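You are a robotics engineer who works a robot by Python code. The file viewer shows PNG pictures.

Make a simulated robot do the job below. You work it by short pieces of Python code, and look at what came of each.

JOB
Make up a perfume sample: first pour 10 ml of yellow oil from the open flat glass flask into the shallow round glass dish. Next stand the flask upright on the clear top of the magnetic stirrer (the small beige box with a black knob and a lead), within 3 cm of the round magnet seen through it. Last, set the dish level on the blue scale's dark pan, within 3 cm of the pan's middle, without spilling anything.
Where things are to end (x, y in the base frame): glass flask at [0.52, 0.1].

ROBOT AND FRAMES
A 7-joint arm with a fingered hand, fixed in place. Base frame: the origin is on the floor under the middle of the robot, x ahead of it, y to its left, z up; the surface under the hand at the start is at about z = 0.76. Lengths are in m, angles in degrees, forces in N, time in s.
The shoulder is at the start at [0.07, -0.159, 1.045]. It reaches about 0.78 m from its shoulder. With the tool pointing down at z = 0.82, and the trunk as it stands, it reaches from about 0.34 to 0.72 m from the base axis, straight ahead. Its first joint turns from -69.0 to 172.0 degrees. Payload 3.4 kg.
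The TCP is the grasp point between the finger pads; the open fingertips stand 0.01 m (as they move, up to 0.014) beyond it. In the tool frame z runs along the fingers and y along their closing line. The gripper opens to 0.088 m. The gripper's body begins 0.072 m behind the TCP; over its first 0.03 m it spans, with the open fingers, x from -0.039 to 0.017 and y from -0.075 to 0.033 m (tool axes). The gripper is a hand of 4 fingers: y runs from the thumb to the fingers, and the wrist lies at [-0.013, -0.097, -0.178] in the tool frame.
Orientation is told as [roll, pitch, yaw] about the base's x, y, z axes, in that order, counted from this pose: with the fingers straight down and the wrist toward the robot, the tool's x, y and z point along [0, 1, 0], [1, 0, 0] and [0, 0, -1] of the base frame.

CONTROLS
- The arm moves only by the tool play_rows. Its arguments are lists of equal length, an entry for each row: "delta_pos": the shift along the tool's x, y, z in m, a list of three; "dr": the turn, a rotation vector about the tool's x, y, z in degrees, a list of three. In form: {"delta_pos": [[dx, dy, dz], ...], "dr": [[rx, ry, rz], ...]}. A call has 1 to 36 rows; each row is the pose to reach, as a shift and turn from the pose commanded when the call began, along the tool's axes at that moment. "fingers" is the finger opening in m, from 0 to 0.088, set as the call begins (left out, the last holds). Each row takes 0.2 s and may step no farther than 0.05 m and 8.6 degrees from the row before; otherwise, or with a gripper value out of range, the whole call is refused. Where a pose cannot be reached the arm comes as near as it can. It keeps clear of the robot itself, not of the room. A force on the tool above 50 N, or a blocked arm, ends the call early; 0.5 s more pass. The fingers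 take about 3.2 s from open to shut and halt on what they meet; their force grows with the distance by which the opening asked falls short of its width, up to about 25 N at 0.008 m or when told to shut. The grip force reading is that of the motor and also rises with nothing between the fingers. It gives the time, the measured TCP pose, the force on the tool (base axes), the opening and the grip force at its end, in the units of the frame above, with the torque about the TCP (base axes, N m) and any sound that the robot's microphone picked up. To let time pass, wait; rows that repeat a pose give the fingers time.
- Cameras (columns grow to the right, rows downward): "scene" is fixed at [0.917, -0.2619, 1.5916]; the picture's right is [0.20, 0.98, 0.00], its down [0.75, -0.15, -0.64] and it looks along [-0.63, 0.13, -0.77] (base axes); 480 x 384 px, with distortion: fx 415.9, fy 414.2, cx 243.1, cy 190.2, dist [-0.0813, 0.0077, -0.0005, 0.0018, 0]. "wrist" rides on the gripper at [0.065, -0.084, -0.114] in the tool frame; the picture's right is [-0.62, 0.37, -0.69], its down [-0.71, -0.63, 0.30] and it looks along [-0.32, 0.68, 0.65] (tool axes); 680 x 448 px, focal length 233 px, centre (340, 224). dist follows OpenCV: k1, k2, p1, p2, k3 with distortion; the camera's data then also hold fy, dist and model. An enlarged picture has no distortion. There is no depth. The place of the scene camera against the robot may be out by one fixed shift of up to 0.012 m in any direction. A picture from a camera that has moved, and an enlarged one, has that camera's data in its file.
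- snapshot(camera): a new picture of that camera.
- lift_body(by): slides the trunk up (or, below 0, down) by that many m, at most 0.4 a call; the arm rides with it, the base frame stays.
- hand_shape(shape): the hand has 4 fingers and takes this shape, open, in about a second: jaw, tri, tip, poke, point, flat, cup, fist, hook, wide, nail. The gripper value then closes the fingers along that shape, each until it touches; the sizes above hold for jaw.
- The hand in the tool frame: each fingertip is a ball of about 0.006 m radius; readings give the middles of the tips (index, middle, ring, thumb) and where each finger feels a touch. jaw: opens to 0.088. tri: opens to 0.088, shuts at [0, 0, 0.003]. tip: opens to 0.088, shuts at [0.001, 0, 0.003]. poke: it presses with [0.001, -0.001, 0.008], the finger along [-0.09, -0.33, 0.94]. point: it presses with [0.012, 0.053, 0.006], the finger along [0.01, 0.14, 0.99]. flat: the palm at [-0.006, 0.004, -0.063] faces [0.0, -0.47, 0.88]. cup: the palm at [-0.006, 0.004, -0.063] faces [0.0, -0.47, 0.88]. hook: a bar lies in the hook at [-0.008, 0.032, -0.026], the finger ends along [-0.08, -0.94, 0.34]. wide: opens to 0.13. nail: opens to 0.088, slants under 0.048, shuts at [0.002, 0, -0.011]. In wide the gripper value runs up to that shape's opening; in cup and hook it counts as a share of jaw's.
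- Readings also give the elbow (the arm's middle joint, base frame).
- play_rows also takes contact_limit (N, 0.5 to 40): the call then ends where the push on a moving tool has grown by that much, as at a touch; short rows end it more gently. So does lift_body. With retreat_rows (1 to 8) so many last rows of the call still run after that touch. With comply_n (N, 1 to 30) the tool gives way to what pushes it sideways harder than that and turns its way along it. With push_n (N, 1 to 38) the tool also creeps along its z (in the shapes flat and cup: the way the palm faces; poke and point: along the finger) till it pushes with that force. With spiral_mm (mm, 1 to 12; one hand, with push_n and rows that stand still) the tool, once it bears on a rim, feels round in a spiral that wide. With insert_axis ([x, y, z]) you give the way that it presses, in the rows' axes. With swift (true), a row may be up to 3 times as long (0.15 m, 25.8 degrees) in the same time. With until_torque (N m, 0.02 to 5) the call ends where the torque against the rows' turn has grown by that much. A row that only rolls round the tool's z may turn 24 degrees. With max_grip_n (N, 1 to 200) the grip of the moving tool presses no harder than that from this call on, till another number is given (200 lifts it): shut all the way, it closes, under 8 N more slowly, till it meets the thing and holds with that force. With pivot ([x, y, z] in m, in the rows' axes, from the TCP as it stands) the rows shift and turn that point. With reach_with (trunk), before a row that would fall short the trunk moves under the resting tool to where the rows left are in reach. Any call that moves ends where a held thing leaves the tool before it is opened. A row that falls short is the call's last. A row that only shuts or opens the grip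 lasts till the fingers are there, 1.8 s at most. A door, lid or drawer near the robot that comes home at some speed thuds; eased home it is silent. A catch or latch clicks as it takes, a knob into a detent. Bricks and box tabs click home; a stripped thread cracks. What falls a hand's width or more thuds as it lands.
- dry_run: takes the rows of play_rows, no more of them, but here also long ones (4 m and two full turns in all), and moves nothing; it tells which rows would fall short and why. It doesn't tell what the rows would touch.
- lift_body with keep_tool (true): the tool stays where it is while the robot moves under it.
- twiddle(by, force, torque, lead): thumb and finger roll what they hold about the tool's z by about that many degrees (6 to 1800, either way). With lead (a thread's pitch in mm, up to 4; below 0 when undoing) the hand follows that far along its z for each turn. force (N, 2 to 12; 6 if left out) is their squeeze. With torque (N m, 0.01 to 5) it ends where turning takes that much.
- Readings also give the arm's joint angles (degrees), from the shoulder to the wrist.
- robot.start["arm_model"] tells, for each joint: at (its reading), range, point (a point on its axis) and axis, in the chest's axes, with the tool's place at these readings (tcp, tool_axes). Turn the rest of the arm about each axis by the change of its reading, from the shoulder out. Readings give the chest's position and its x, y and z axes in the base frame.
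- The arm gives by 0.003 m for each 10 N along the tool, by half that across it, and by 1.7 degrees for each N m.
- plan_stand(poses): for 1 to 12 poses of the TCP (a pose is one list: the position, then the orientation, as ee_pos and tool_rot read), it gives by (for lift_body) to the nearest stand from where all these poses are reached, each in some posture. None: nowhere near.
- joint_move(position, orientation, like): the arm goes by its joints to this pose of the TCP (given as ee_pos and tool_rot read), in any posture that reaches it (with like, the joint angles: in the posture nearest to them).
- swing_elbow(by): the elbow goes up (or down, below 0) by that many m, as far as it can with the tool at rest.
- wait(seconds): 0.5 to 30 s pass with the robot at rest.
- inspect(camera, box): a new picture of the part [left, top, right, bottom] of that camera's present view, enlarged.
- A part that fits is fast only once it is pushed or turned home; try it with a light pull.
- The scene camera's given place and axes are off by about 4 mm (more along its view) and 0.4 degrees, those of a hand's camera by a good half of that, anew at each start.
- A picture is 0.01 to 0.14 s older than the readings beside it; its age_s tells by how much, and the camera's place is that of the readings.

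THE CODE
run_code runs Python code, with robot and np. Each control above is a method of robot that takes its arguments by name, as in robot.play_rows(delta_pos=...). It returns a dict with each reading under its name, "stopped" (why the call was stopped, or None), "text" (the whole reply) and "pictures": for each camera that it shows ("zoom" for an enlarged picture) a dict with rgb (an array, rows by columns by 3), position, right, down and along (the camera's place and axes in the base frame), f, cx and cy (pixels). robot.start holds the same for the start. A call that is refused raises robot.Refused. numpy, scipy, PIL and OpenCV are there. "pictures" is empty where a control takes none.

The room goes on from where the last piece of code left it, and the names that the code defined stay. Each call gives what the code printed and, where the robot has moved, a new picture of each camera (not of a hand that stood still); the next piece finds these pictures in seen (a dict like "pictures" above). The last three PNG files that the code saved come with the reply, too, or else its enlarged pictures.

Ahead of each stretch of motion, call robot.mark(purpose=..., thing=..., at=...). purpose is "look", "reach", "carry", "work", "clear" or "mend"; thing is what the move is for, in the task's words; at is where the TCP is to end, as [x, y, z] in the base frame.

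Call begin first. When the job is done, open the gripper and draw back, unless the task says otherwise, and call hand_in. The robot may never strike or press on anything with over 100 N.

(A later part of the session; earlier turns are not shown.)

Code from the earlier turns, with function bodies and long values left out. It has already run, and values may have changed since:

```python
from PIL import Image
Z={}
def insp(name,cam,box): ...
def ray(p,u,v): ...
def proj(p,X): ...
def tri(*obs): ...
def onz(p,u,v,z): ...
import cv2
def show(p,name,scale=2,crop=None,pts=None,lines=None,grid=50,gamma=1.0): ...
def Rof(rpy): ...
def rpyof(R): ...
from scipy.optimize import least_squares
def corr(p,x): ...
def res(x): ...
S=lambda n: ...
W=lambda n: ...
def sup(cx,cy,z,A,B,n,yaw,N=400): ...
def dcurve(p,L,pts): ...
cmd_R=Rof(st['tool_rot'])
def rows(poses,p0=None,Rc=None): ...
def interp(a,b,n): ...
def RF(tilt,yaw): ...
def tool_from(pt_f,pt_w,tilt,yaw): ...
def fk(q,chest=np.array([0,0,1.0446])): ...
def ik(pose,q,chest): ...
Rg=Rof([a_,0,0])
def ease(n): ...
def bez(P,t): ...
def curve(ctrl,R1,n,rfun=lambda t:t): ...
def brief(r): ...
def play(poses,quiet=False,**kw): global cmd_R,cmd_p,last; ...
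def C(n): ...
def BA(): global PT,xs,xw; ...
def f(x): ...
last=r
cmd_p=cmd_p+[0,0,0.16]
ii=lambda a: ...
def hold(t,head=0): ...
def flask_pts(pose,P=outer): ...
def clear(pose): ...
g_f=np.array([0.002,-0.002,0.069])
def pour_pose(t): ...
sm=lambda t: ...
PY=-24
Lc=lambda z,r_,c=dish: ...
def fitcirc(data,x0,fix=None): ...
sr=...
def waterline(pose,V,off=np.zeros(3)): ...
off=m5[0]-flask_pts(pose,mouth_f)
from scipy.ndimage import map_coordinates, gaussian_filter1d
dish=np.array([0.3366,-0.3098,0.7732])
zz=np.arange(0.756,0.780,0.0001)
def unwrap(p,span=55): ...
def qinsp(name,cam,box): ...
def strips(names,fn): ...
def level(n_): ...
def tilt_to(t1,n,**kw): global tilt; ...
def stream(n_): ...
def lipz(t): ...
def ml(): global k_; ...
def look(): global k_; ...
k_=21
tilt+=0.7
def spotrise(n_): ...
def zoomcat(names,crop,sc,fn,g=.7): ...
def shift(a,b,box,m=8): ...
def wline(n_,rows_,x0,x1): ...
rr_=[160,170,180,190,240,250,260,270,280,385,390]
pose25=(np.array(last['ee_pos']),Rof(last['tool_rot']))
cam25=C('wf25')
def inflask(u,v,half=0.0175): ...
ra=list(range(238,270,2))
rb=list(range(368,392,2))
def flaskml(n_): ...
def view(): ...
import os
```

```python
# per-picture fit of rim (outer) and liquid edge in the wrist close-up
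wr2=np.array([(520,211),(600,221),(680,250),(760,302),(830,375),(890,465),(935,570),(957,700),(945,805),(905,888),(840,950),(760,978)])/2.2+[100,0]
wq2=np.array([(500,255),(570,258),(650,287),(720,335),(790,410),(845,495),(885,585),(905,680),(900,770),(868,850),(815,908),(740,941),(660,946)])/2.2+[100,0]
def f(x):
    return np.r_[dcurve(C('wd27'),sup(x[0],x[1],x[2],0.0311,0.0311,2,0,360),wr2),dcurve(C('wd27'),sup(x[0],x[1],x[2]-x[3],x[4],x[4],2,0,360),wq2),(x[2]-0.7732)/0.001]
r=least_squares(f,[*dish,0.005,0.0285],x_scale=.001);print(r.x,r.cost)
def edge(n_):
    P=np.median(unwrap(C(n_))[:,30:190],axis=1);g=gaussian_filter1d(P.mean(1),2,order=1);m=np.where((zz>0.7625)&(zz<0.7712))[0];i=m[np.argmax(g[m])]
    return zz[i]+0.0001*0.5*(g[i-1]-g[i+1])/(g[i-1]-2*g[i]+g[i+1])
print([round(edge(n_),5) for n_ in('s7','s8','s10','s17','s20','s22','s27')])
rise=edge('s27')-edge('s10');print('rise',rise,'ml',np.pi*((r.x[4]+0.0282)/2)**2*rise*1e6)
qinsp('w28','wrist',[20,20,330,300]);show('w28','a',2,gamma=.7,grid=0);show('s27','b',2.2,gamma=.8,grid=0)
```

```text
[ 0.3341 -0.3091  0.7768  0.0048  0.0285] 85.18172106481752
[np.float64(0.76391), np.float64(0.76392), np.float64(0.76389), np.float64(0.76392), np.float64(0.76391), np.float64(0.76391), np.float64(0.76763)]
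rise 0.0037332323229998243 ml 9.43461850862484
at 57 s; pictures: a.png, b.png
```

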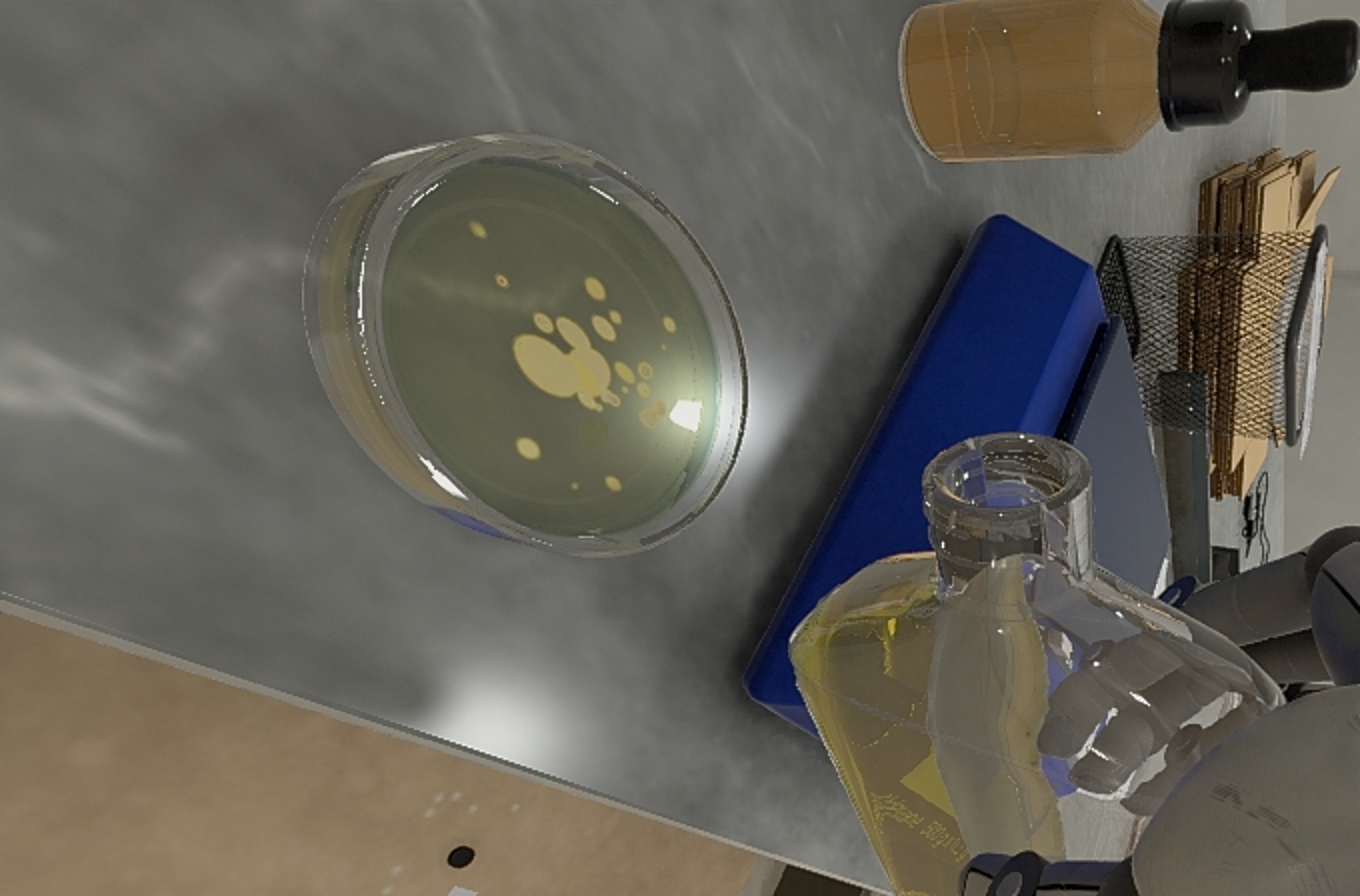

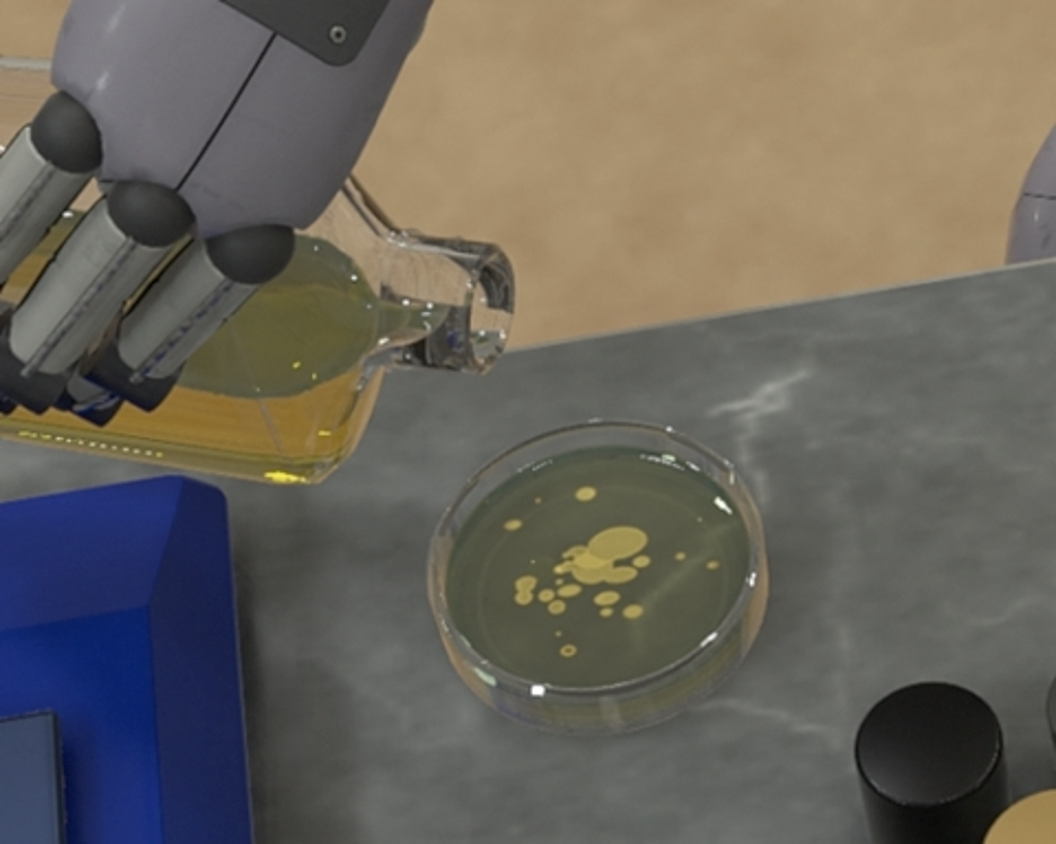

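```python
from scipy.interpolate import PchipInterpolator, CubicSpline
STZ=0.8105;PLY=-8
PL=tool_from(np.zeros(3),[0.517,0.101,STZ],0,PLY);print(PL[0])
wp=[(0,cmd_p,tilt,PY),(0.9,pour_pose(74)[0]+[0,0,0.008],74,PY),(1.7,[0.322,-0.37,0.92],45,-20),(2.6,[0.355,-0.32,0.975],14,-13),(3.5,[0.41,-0.19,0.99],0,PLY),(4.6,[0.49,0.02,0.98],0,PLY),(5.4,PL[0]+[-0.002,-0.005,0.058],0,PLY),(6.4,PL[0]+[0,0,0.012],0,PLY)]
T=[w[0] for w in wp]
cs=CubicSpline(T,[w[1] for w in wp],bc_type='clamped');ca=PchipInterpolator([-1]+T,[wp[0][2:]]+[w[2:] for w in wp])
path=[(cs(t),RF(*ca(t))@Rg) for t in np.arange(1,33)*0.2]
for ps in path: print(ps[0],rpyof(ps[1]).round(1),round(clear(ps),3),round(flask_pts(ps)[:,2].min(),3))
r=robot.dry_run(**rows(path+[PL]));print(r['text'])
```

```text
[0.5187 0.0987 0.8795]
[ 0.3069 -0.3864  0.8442] [-35.4   0.  -24. ] 0.012 0.797
[ 0.3064 -0.3869  0.8447] [-33.1   0.  -24. ] 0.013 0.795
[ 0.3061 -0.3872  0.847 ] [-29.9   0.  -24. ] 0.015 0.794
[ 0.3065 -0.3868  0.8526] [-26.   0. -24.] 0.019 0.796
[ 0.308  -0.3853  0.8626] [-21.6   0.  -23.9] 0.025 0.802
[ 0.3108 -0.3823  0.8769] [-15.    0.  -23.2] 0.03 0.811
[ 0.3146 -0.3782  0.8938] [ -6.9   0.  -22. ] 0.037 0.823
[ 0.3193 -0.373   0.9114] [  1.3   0.  -20.6] 0.046 0.836
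[ 0.3248 -0.3668  0.9282] [  8.6   0.  -19.3] 0.056 0.85
[ 0.331  -0.3593  0.943 ] [ 16.3   0.  -17.8] 0.068 0.863
[ 0.338  -0.3496  0.9559] [ 23.9   0.  -16.1] 0.085 0.876
[ 0.346  -0.3368  0.9666] [ 30.7   0.  -14.5] 0.102 0.888
[ 0.355 -0.32   0.975] [ 36.   0. -13.] 0.1 0.898
[ 0.3652 -0.2986  0.9811] [ 40.4   0.  -11.6] 0.093 0.906
[ 0.3766 -0.2726  0.9852] [ 44.5   0.  -10.1] 0.089 0.913
[ 0.3891 -0.2424  0.9878] [47.8  0.  -8.9] 0.087 0.917
[ 0.4028 -0.2084  0.9894] [49.7  0.  -8.1] 0.093 0.92
[ 0.4175 -0.1708  0.9905] [50.  0. -8.] 0.111 0.921
[ 0.433  -0.1307  0.9911] [50.  0. -8.] 0.124 0.922
[ 0.4487 -0.0899  0.9907] [50.  0. -8.] 0.104 0.922
[ 0.4638 -0.05    0.989 ] [50.  0. -8.] 0.093 0.92
[ 0.4778 -0.0128  0.9856] [50.  0. -8.] 0.086 0.917
[0.49 0.02 0.98] [50.  0. -8.] 0.082 0.911
[0.4999 0.0469 0.972 ] [50.  0. -8.] 0.08 0.903
[0.5075 0.068  0.9619] [50.  0. -8.] 0.082 0.893
[0.5131 0.0835 0.9502] [50.  0. -8.] 0.085 0.881
[0.5167 0.0937 0.9375] [50.  0. -8.] 0.087 0.868
[0.5187 0.0992 0.9243] [50.  0. -8.] 0.087 0.855
[0.5194 0.101  0.9119] [50.  0. -8.] 0.084 0.843
[0.5193 0.1007 0.9014] [50.  0. -8.] 0.073 0.832
[0.5189 0.0995 0.8942] [50.  0. -8.] 0.066 0.825
[0.5187 0.0987 0.8915] [50.  0. -8.] 0.064 0.822
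every row is in reach
fingertips at the last pose, as now bent (base frame): [[0.541, 0.102, 0.88], [0.539, 0.093, 0.869], [0.537, 0.082, 0.86], [0.496, 0.104, 0.877]]
at 57 s; pictures: scene, wrist
```

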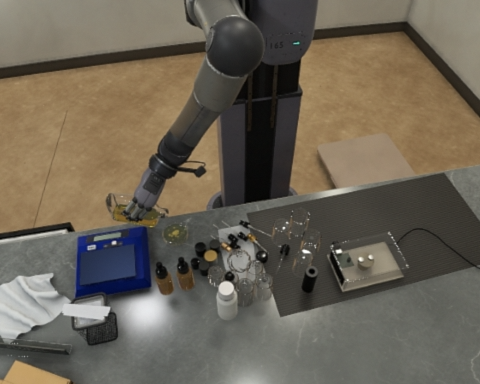

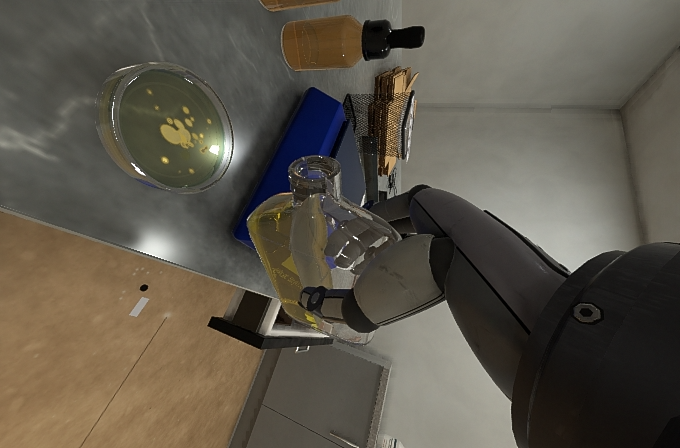

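```python
path=[(cs(t),RF(*ca(t))@Rg) for t in np.arange(1,37)*6.4/36]
robot.mark(purpose='carry',thing='glass flask',at=PL[0].tolist())
play(path)
qinsp('w29b','wrist',[220,140,420,350]);qinsp('w29_level','wrist',[255,235,385,350]);qinsp('s29','scene',[290,190,430,302])
print([shift('w3b','w29b',bx,12) for bx in [(270,28,386,70),(182,160,210,215),(265,365,320,410),(420,415,465,436)]])
print([shift('w4b','w29b',bx,12) for bx in [(270,28,386,70),(182,160,210,215),(265,365,320,410),(420,415,465,436)]])
zoomcat(['w4_level','w29_level'],(120,120,320,360),4,'a');os.remove('tmp.png')
I=np.hstack([Z['w3b']['rgb'][:,160:540],Z['w29b']['rgb'][:,160:540]]);Image.fromarray((255*(I/255)**.7).astype(np.uint8)).resize((1520,896)).save('b.png')
show('s29','c',2,grid=0)
```

```text
{'stopped': None, 'time_s': 64.7, 'ee_pos': [0.519, 0.1004, 0.8907], 'tool_rot': [49.9, -0.2, -8.2], 'ft_force': [1.2, -0.3, -2.2], 'moment': [0.01, 0.0, 0.01], 'grip_width': 0.0284, 'grip_force': 20.0, 'fingertips': [[0.0051, 0.0214, 0.0033], [-0.009, 0.0211, 0.0027], [-0.0231, 0.0196, -0.0001], [0.0017, -0.0229, 0.0023]], 'touch': [[0.0049, 0.018, 0.0036], [-0.0083, 0.0165, 0.0029], [-0.0218, 0.0154, 0.0011], [0.0016, -0.0209, 0.0017]], 'joint angles': [107.9, -3.9, 20.4, 99.5, -17.8, 43.5, 46.0], 'elbow': [0.3385, -0.13, 1.2648], "joints allow a turn about the tool's z of": [50.0, -230.0], 'chest position': [0.0015, -0.001, 1.2052]}
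cmd [0.5187 0.0987 0.8915] [50.  0. -8.]
[(array([ 1.  , -0.17]), 0.59), (array([-2.  , -0.83]), 0.87), (array([-12.,  -9.]), 0.63), (array([  0.17, -10.67]), 0.18)]
[(array([ 0.33, -3.83]), 0.5), (array([-1.  , -3.83]), 0.83), (array([-11.17,  -1.17]), 0.54), (array([0.5, 7. ]), 0.15)]
at 65 s; pictures: scene, wrist, a.png, b.png, c.png
```

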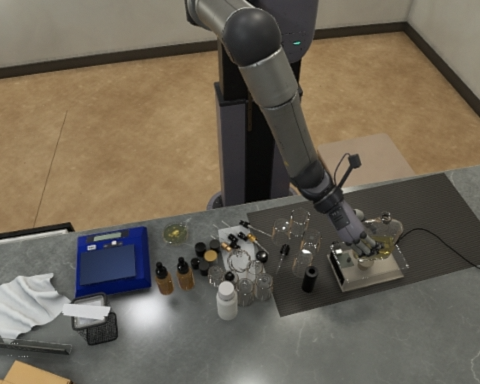

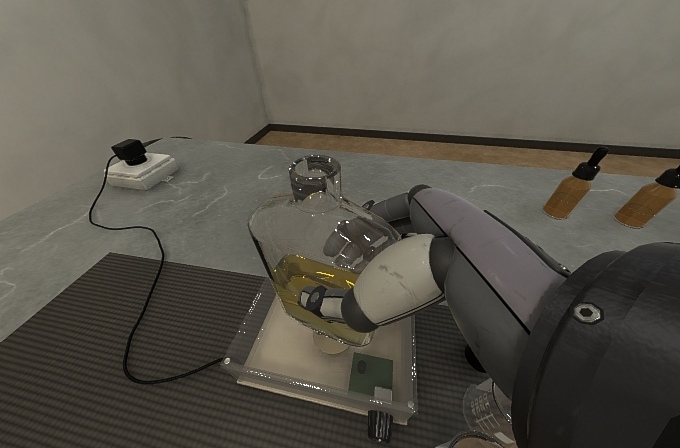

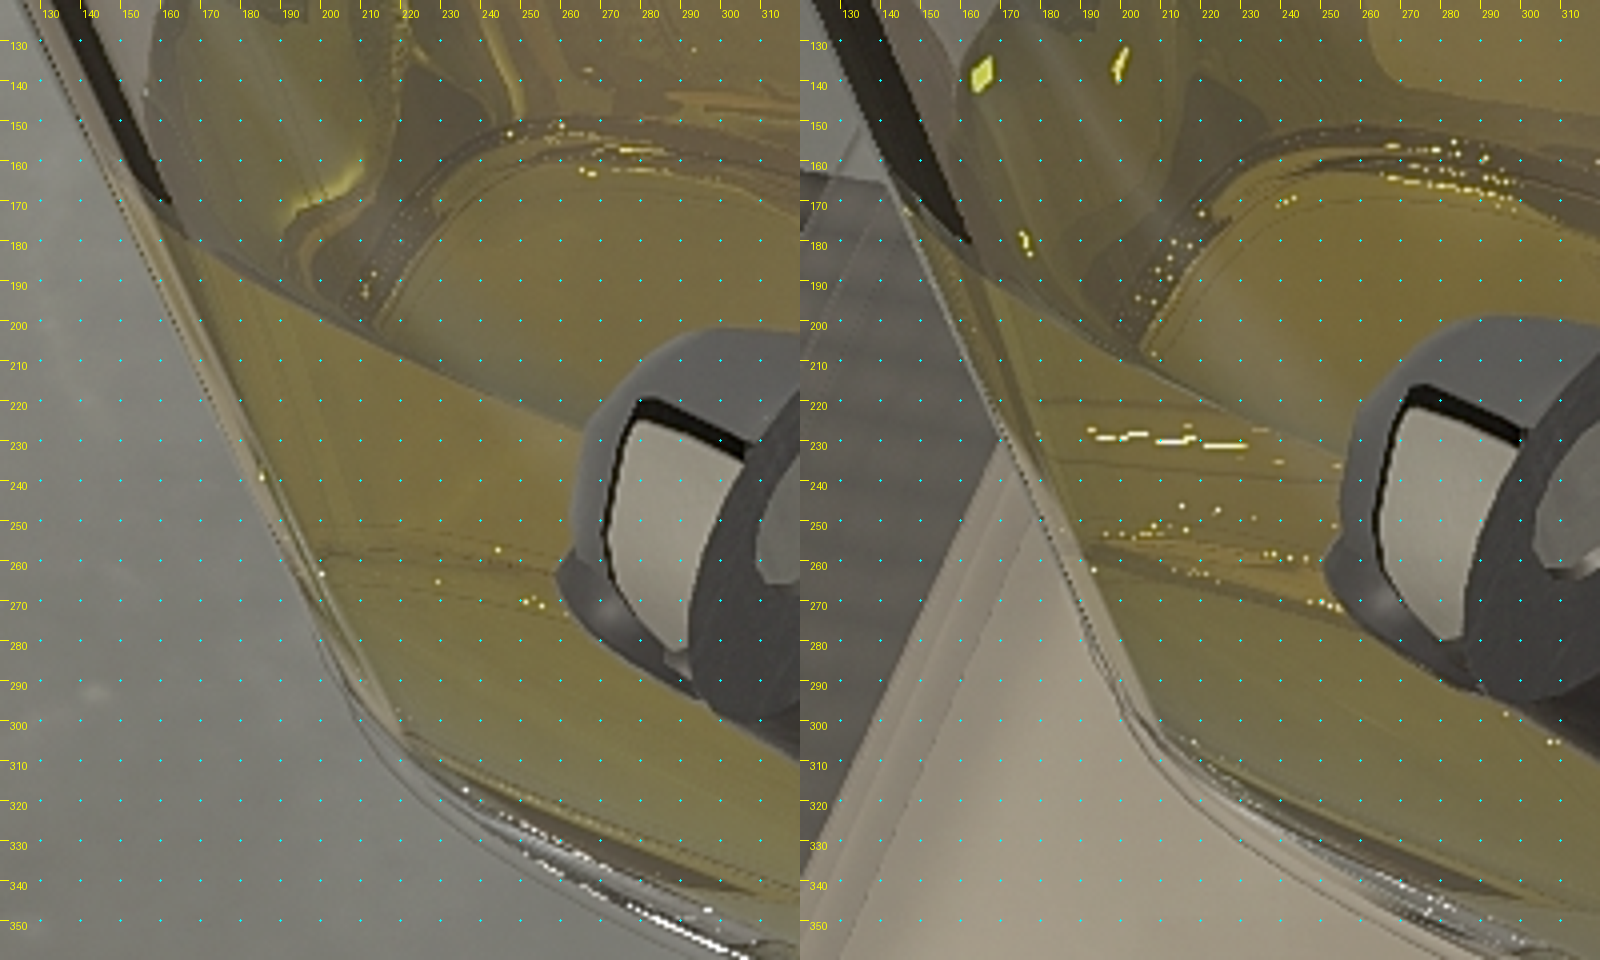

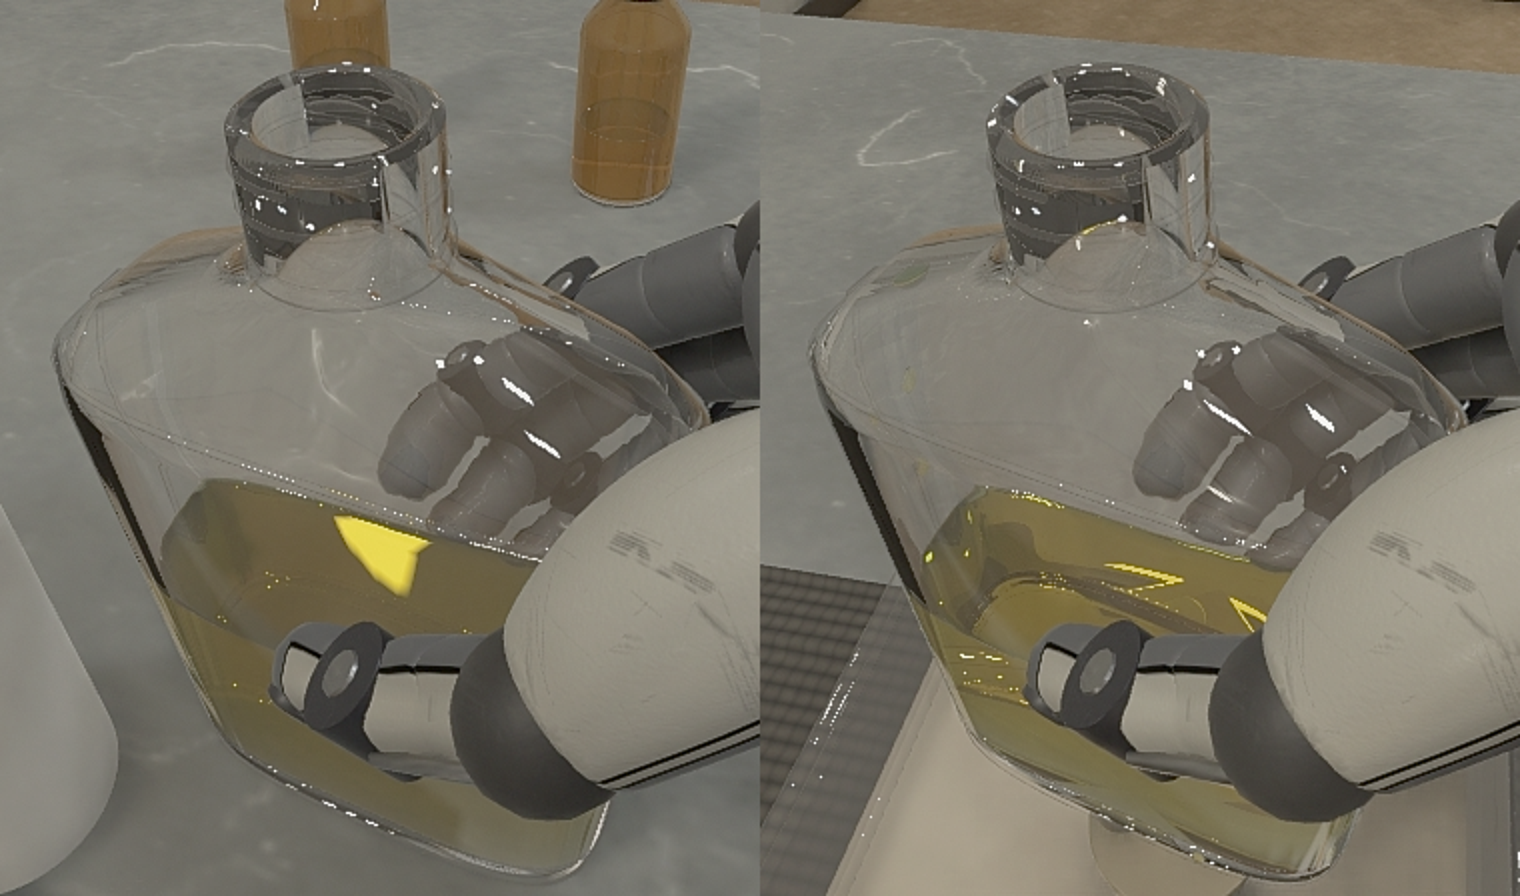

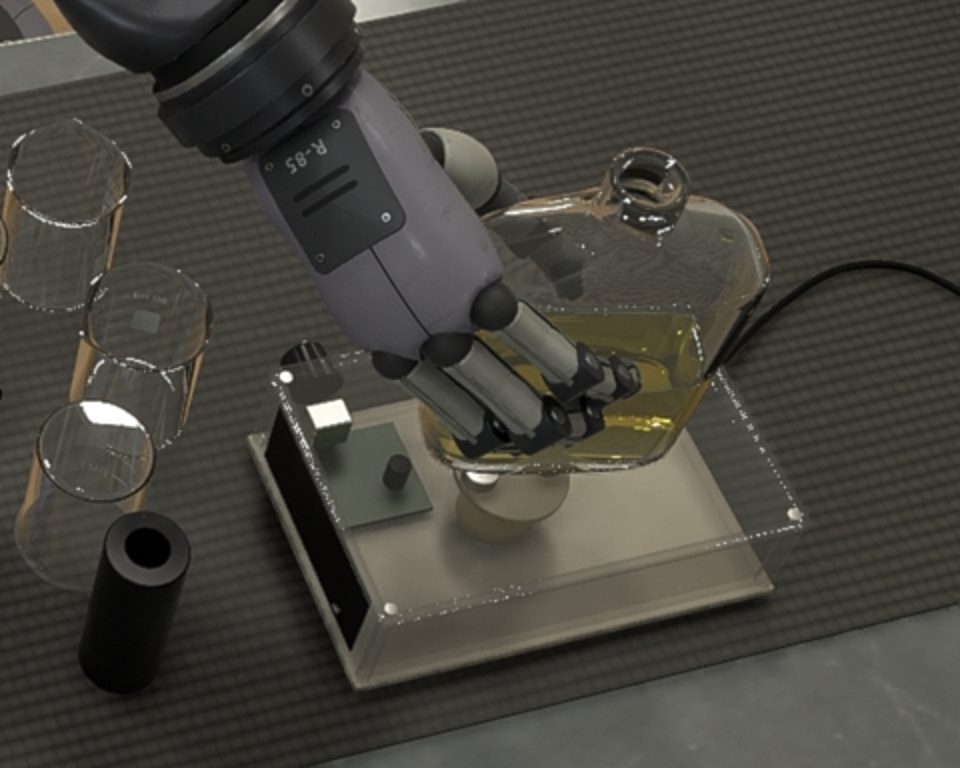

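```python
R1=RF(0.9,PLY)@Rg
ps=interp((cmd_p,cmd_R),(cmd_p+[0,-0.001,-0.008],R1),3);ps+=interp(ps[-1],(ps[-1][0]+[0,0,-0.009],R1),7)
r=play(ps,contact_limit=3.5)
qinsp('w30b','wrist',[220,140,420,350]);
```

```text
{'stopped': "stopped in row 10: the force on the tool changed by as much as was asked; the commanded pose now lies on the row's line, as far along as the tool got", 'time_s': 67.2, 'ee_pos': [0.5187, 0.0985, 0.8782], 'tool_rot': [49.1, 0.1, -8.1], 'ft_force': [0.5, 1.2, -0.4], 'moment': [-0.01, -0.03, 0.0], 'grip_width': 0.0282, 'grip_force': 19.9, 'fingertips': [[0.0051, 0.0214, 0.0033], [-0.009, 0.0211, 0.0027], [-0.0231, 0.0196, -0.0001], [0.0017, -0.0229, 0.0023]], 'touch': [[0.0052, 0.0179, 0.0026], [-0.0079, 0.0164, 0.0028], [-0.0224, 0.016, 0.0003], [0.0006, -0.0203, 0.0025]], 'joint angles': [106.0, -4.5, 19.9, 97.7, -17.7, 43.1, 45.6], 'elbow': [0.3457, -0.1262, 1.2538], "joints allow a turn about the tool's z of": [50.0, -150.0], 'chest position': [0.0012, -0.0009, 1.2052], 'stopped in row 10': "the force on the tool changed by as much as was asked; the commanded pose now lies on the row's line, as far along as the tool got"}
cmd [0.5187 0.0985 0.8782] [49.1  0.1 -8.1]
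at 67 s; pictures: scene, wrist, 139_zoom.png
```

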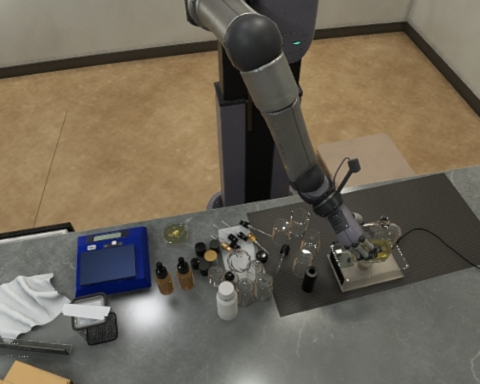

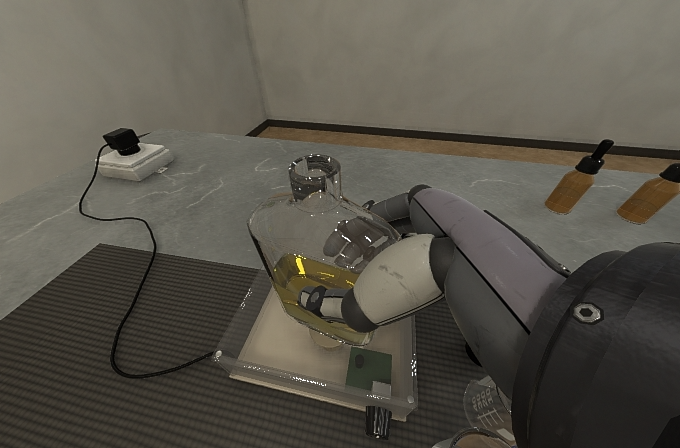

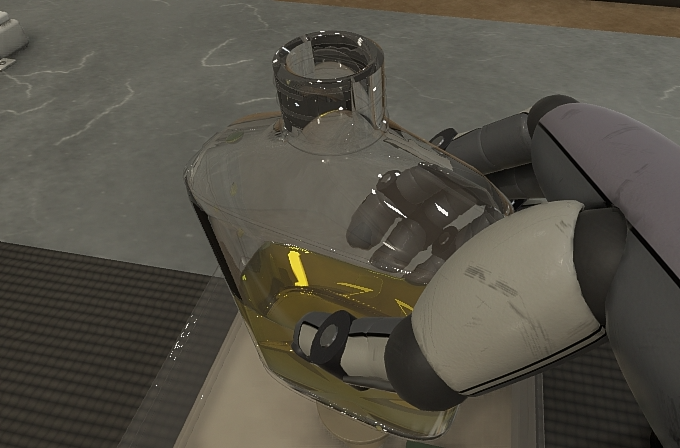

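```python
D0=np.array([0.3366,-0.308,0.825]);RD=Rof([0,0,0])
zt=cmd_R[:,2].copy();p0=cmd_p.copy();e0=rpyof(cmd_R)
wp=[(0,p0),(0.7,p0-0.04*zt),(1.3,p0-0.115*zt),(2.4,[0.42,-0.18,0.97]),(3.3,[0.348,-0.292,0.895]),(4.2,D0)]
cs=CubicSpline([w[0] for w in wp],[w[1] for w in wp],bc_type='clamped')
path=[(cs(t),Rof(e0*(1-sm((t-1.0)/2.9)))) for t in np.arange(1,22)*0.2]
r=robot.dry_run(**rows(path+[([0.3366,-0.308,0.77],RD),([0.3366,-0.308,0.84],RD),([0.4155,-0.462,0.84],RD),([0.4155,-0.462,0.815],RD)]));print(r['text'])
print(np.array([p for p,_ in path]))
if 'would fall short' not in r:
    robot.mark(purpose='clear',thing='glass flask',at=(p0-0.115*zt).tolist())
    r=play([(cmd_p,cmd_R)],fingers=0.06)
    if not r.get('touch') and r['grip_width']>0.052:
        robot.mark(purpose='reach',thing='glass dish',at=[0.3366,-0.308,0.771])
        play(path,fingers=0.088)
        qinsp('s31','scene',[310,200,430,296])
```

```text
every row is in reach
fingertips at the last pose, as now bent (base frame): [[0.438, -0.458, 0.812], [0.438, -0.472, 0.812], [0.437, -0.486, 0.815], [0.394, -0.462, 0.813]]
[[ 0.5181  0.0954  0.8804]
 [ 0.5167  0.0872  0.887 ]
 [ 0.5151  0.0754  0.8976]
 [ 0.514   0.0613  0.9121]
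 [ 0.5128  0.045   0.929 ]
 [ 0.5095  0.0246  0.9459]
 [ 0.5025 -0.0014  0.9602]
 [ 0.4911 -0.033   0.9705]
 [ 0.4762 -0.0685  0.9768]
 [ 0.4588 -0.106   0.9789]
 [ 0.4397 -0.1438  0.9767]
 [ 0.42   -0.18    0.97  ]
 [ 0.4005 -0.213   0.9589]
 [ 0.3822 -0.242   0.9441]
 [ 0.366  -0.2662  0.9261]
 [ 0.353  -0.2849  0.9058]
 [ 0.3441 -0.2975  0.8839]
 [ 0.3391 -0.3046  0.8622]
 [ 0.3369 -0.3076  0.8434]
 [ 0.3365 -0.3082  0.83  ]
 [ 0.3366 -0.308   0.825 ]]
{'stopped': None, 'time_s': 68.5, 'ee_pos': [0.5185, 0.0983, 0.8782], 'tool_rot': [49.1, 0.2, -8.2], 'ft_force': [0.6, 0.3, 0.1], 'mean force': [-0.11, 0.2, 0.19], 'moment': [0.0, 0.01, -0.04], 'grip_width': 0.0607, 'grip_force': 0.0, 'fingertips': [[0.0057, 0.0362, 0.0043], [-0.0092, 0.0364, 0.0029], [-0.0228, 0.036, 0.0009], [0.0, -0.0366, 0.004]], 'joint angles': [106.0, -4.5, 19.9, 97.8, -17.7, 43.1, 45.6], 'elbow': [0.3457, -0.1262, 1.2538], "joints allow a turn about the tool's z of": [50.0, -150.0], 'chest position': [0.0011, -0.0011, 1.2052]}
cmd [0.5187 0.0985 0.8782] [49.1  0.1 -8.1]
{'stopped': None, 'time_s': 73.2, 'ee_pos': [0.3379, -0.3095, 0.8243], 'tool_rot': [0.0, -0.2, 0.1], 'ft_force': [0.0, 0.1, -0.5], 'moment': [0.01, 0.01, -0.05], 'grip_width': 0.0816, 'grip_force': 0.0, 'fingertips': [[0.0045, 0.0482, 0.0028], [-0.0092, 0.05, 0.0028], [-0.023, 0.05, 0.0008], [-0.0002, -0.0511, 0.0015]], 'joint angles': [114.7, 24.3, -24.8, 126.3, -36.4, 55.4, 4.2], 'elbow': [0.3062, -0.2823, 1.2848], "joints allow a turn about the tool's z of": [360.0, -230.0], 'chest position': [0.0008, -0.0018, 1.2054]}
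cmd [ 0.3366 -0.308   0.825 ] [0. 0. 0.]
at 74 s; pictures: scene, wrist, 144_zoom.png
```

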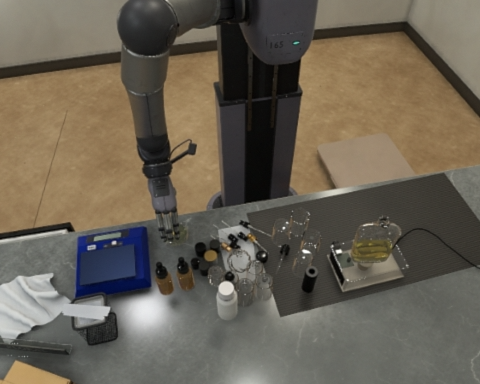

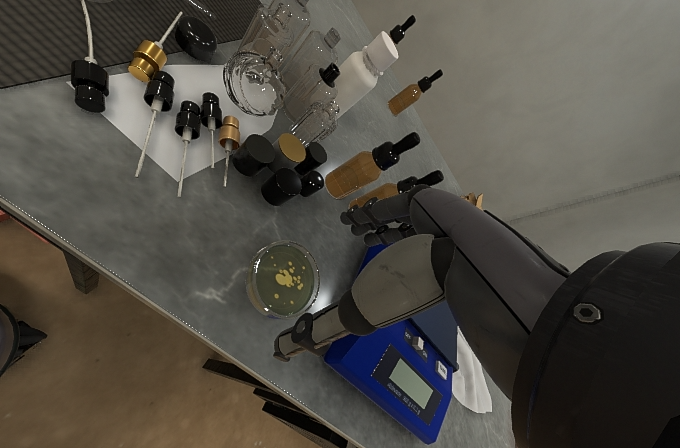

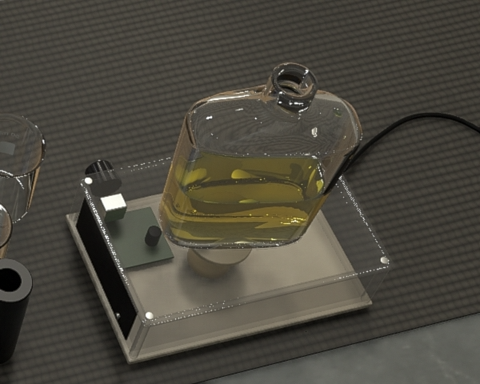

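```python
print('flask mouth',onz(C('s31'),293,81,0.9475))
r=robot.hand_shape(shape='tri');last=r;brief(r)
qinsp('w32','wrist',[220,232,360,325])
show(C('w32'),'a',2.5,crop=(100,20,540,448),gamma=.7,lines=[Lc(0.7732,0.0311,dish),Lc(0.760,0.0295,dish)])
show(C('wd27'),'b',2.2,crop=(100,0,580,448),gamma=.7)
```

```text
flask mouth [0.5151 0.1042 0.9475]
{'stopped': None, 'time_s': 76.9, 'ee_pos': [0.338, -0.3093, 0.8245], 'tool_rot': [0.0, -0.2, 0.0], 'ft_force': [-0.2, 0.1, -0.1], 'moment': [0.04, -0.01, 0.0], 'grip_width': 0.0816, 'grip_force': 0.1, 'fingertips': [[0.007, 0.047, 0.0033], [-0.0078, 0.0501, 0.003], [-0.0208, -0.0052, -0.0424], [-0.0002, -0.0511, 0.0015]], 'joint angles': [114.7, 24.3, -24.8, 126.3, -36.4, 55.3, 4.2], 'elbow': [0.3095, -0.2856, 1.2874], 'chest position': [0.0008, -0.0018, 1.2054]}
at 78 s; pictures: scene, wrist, a.png, b.png
```

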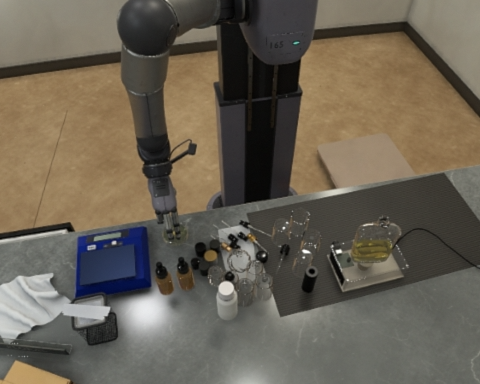

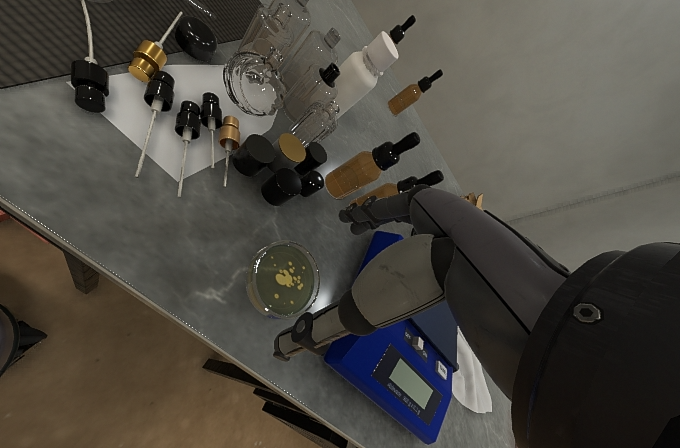

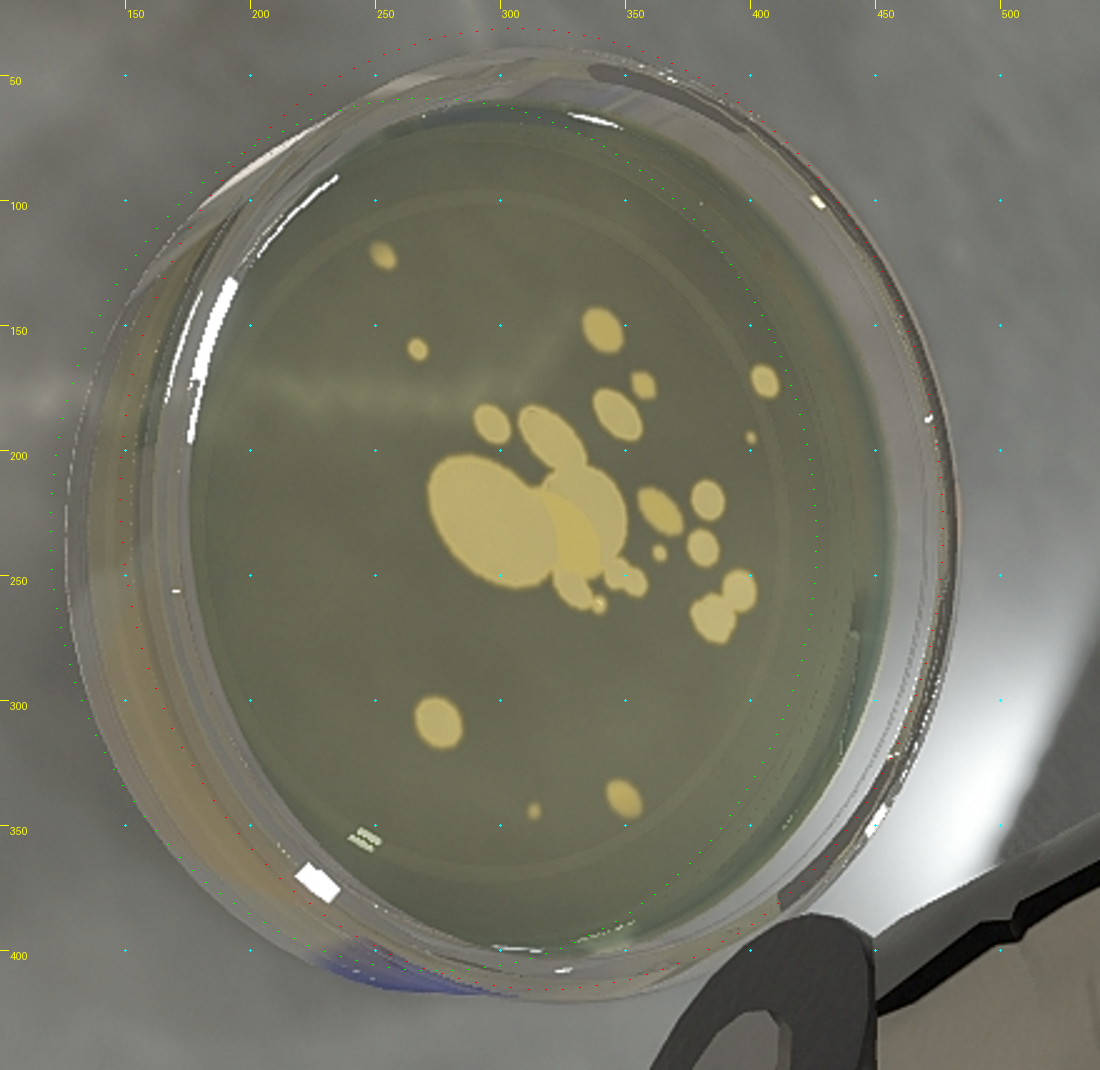

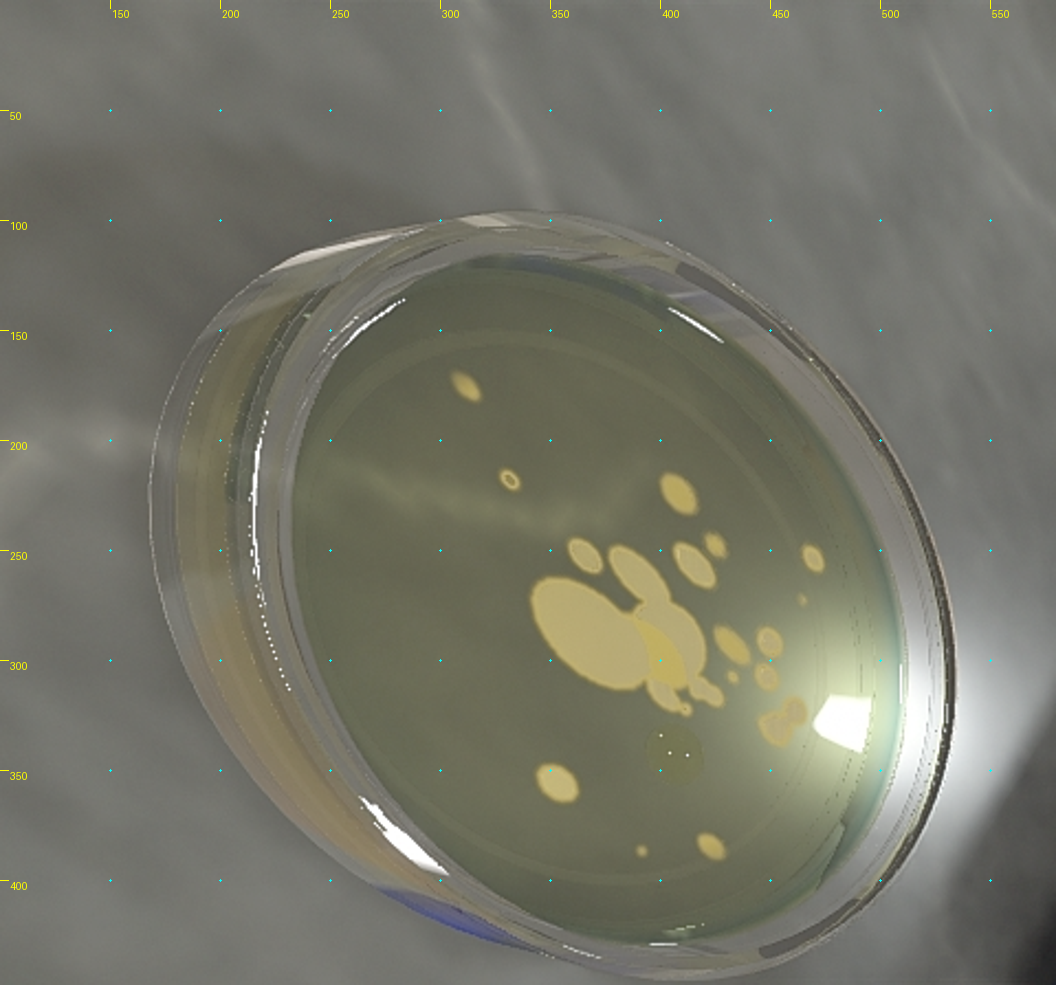

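```python
wr3=np.array([(450,55),(530,46),(620,57),(700,85),(780,140),(860,230),(920,340),(955,480),(955,620),(925,745),(885,830),(700,975),(620,997),(550,1003)])/2.5+[100,20]
rim3,c_=fitcirc([('w32',wr3),('s_dish',sr)],[*dish,0.031]);print(rim3,c_)
dc=(rim3[:3]+dish)/2
err=np.array(last['ee_pos'])-cmd_p
GD=np.array([dc[0]+0.0005,dc[1]+0.0003,0.7705])-err*[1,1,1];print(dc,GD)
RD=Rof([0,-0.6,0])
robot.mark(purpose='reach',thing='glass dish',at=(GD+err).tolist())
ps=curve([GD+[0,0,0.03],GD+[0,0,0.022],GD],RD,13,lambda t:t*2)
r=play(ps,fingers=0.08,contact_limit=3)
qinsp('w33','wrist',[250,170,420,370]);qinsp('s33','scene',[135,195,215,259])
show('w33','a',2,gamma=.7,grid=0);show('s33','b',2,gamma=.8,grid=0)
```

```text
[ 0.3364 -0.3112  0.7737  0.031 ] 68.71218756481527
[ 0.3365 -0.3105  0.7734] [ 0.3356 -0.3089  0.771 ]
{'stopped': None, 'time_s': 81.4, 'ee_pos': [0.335, -0.3097, 0.7707], 'tool_rot': [-0.2, -0.5, 0.0], 'ft_force': [-0.1, 0.3, -0.2], 'moment': [-0.01, -0.04, -0.02], 'grip_width': 0.079, 'grip_force': 0.0, 'fingertips': [[0.0069, 0.0429, 0.0039], [-0.0071, 0.046, 0.003], [-0.0211, -0.0062, -0.0462], [-0.0005, -0.0471, 0.0018]], 'joint angles': [102.2, 27.2, -18.1, 117.3, -33.4, 57.8, 2.2], 'elbow': [0.3138, -0.2927, 1.233], "joints allow a turn about the tool's z of": [360.0, -240.0], 'chest position': [0.0008, -0.0018, 1.2054]}
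cmd [ 0.3356 -0.3089  0.771 ] [ 0.  -0.6  0. ]
at 81 s; pictures: scene, wrist, a.png, b.png
```

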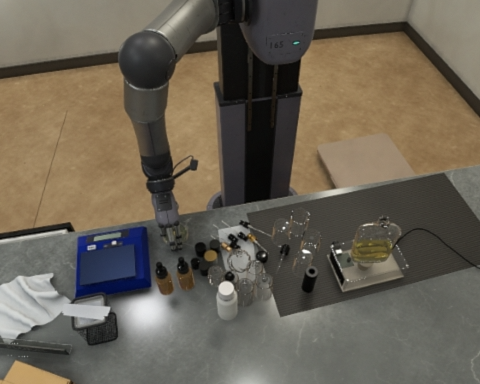

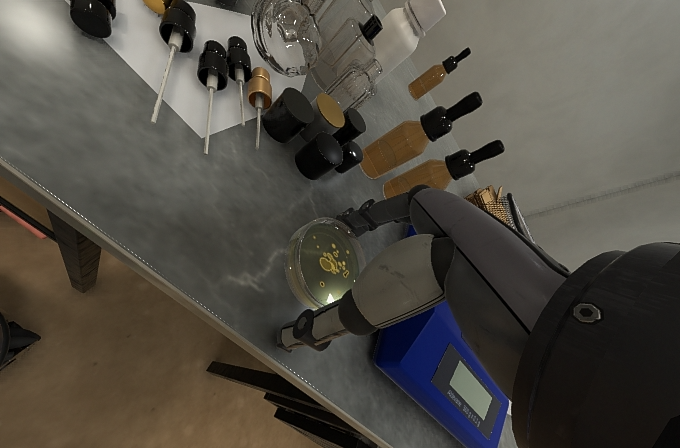

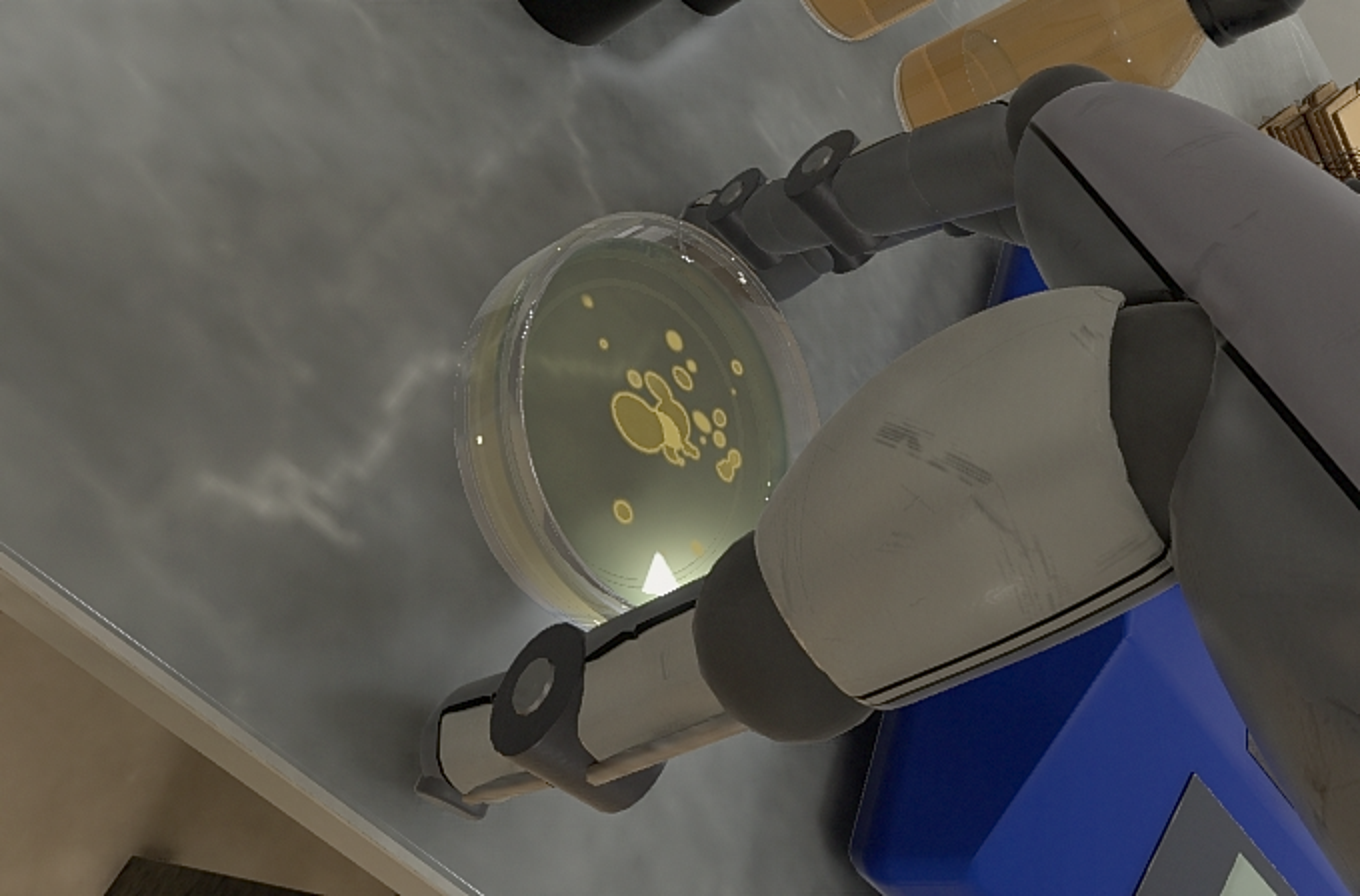

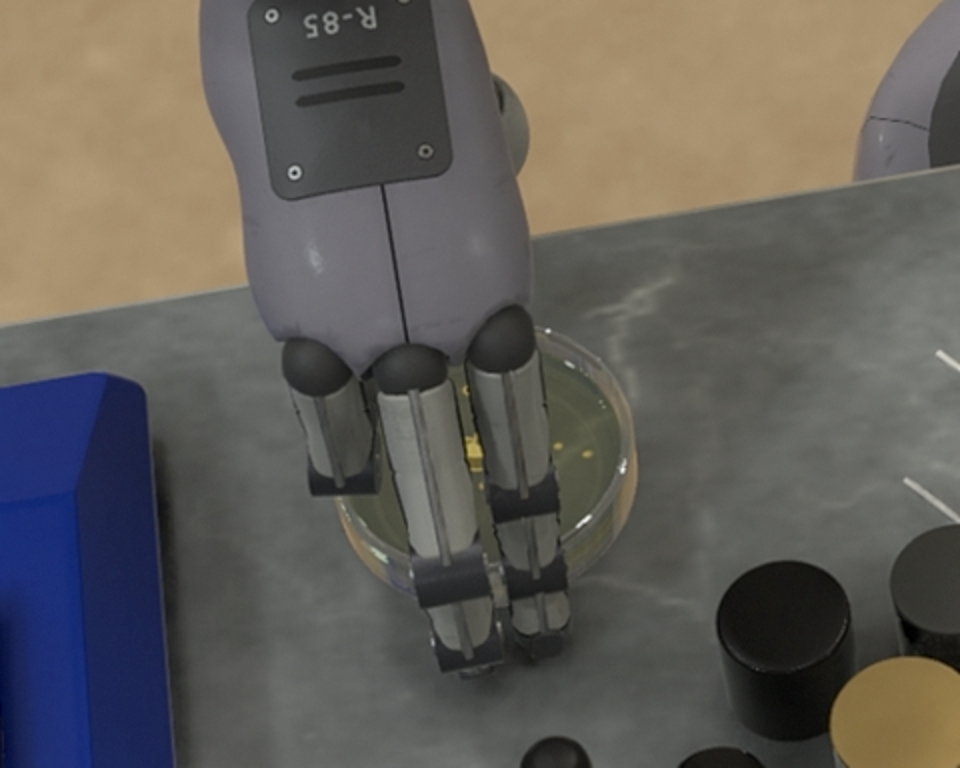

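```python
ps=interp((cmd_p,cmd_R),(cmd_p+[0.002,-0.0004,-0.0003],cmd_R),2)
r=play(ps+[ps[-1]]*5,fingers=0.0,max_grip_n=5)
qinsp('w34','wrist',[250,170,420,370]);qinsp('s34','scene',[135,195,215,259])
show('w34','a',2,gamma=.7,grid=0);show('s34','b',2,gamma=.8,grid=0)
```

```text
{'stopped': None, 'time_s': 83.4, 'ee_pos': [0.3382, -0.3103, 0.7703], 'tool_rot': [-0.2, -0.5, 0.0], 'ft_force': [0.2, 0.6, -0.1], 'mean force': [-0.47, 0.21, 0.13], 'moment': [-0.01, 0.02, 0.0], 'grip_width': 0.0618, 'grip_force': 4.7, 'fingertips': [[0.0067, 0.0417, 0.0047], [-0.0077, 0.0366, 0.0038], [-0.0213, -0.0057, -0.0517], [0.0004, -0.0303, 0.0042]], 'touch': [None, [-0.0066, 0.0322, 0.0027], None, [0.001, -0.0273, 0.0027]], 'joint angles': [102.2, 27.2, -18.1, 116.9, -33.4, 57.5, 2.4], 'elbow': [0.3158, -0.2925, 1.2319], "joints allow a turn about the tool's z of": [360.0, -240.0], 'chest position': [0.0008, -0.0018, 1.2054]}
cmd [ 0.3376 -0.3093  0.7707] [-0.  -0.6  0. ]
at 83 s; pictures: scene, wrist, a.png, b.png
```

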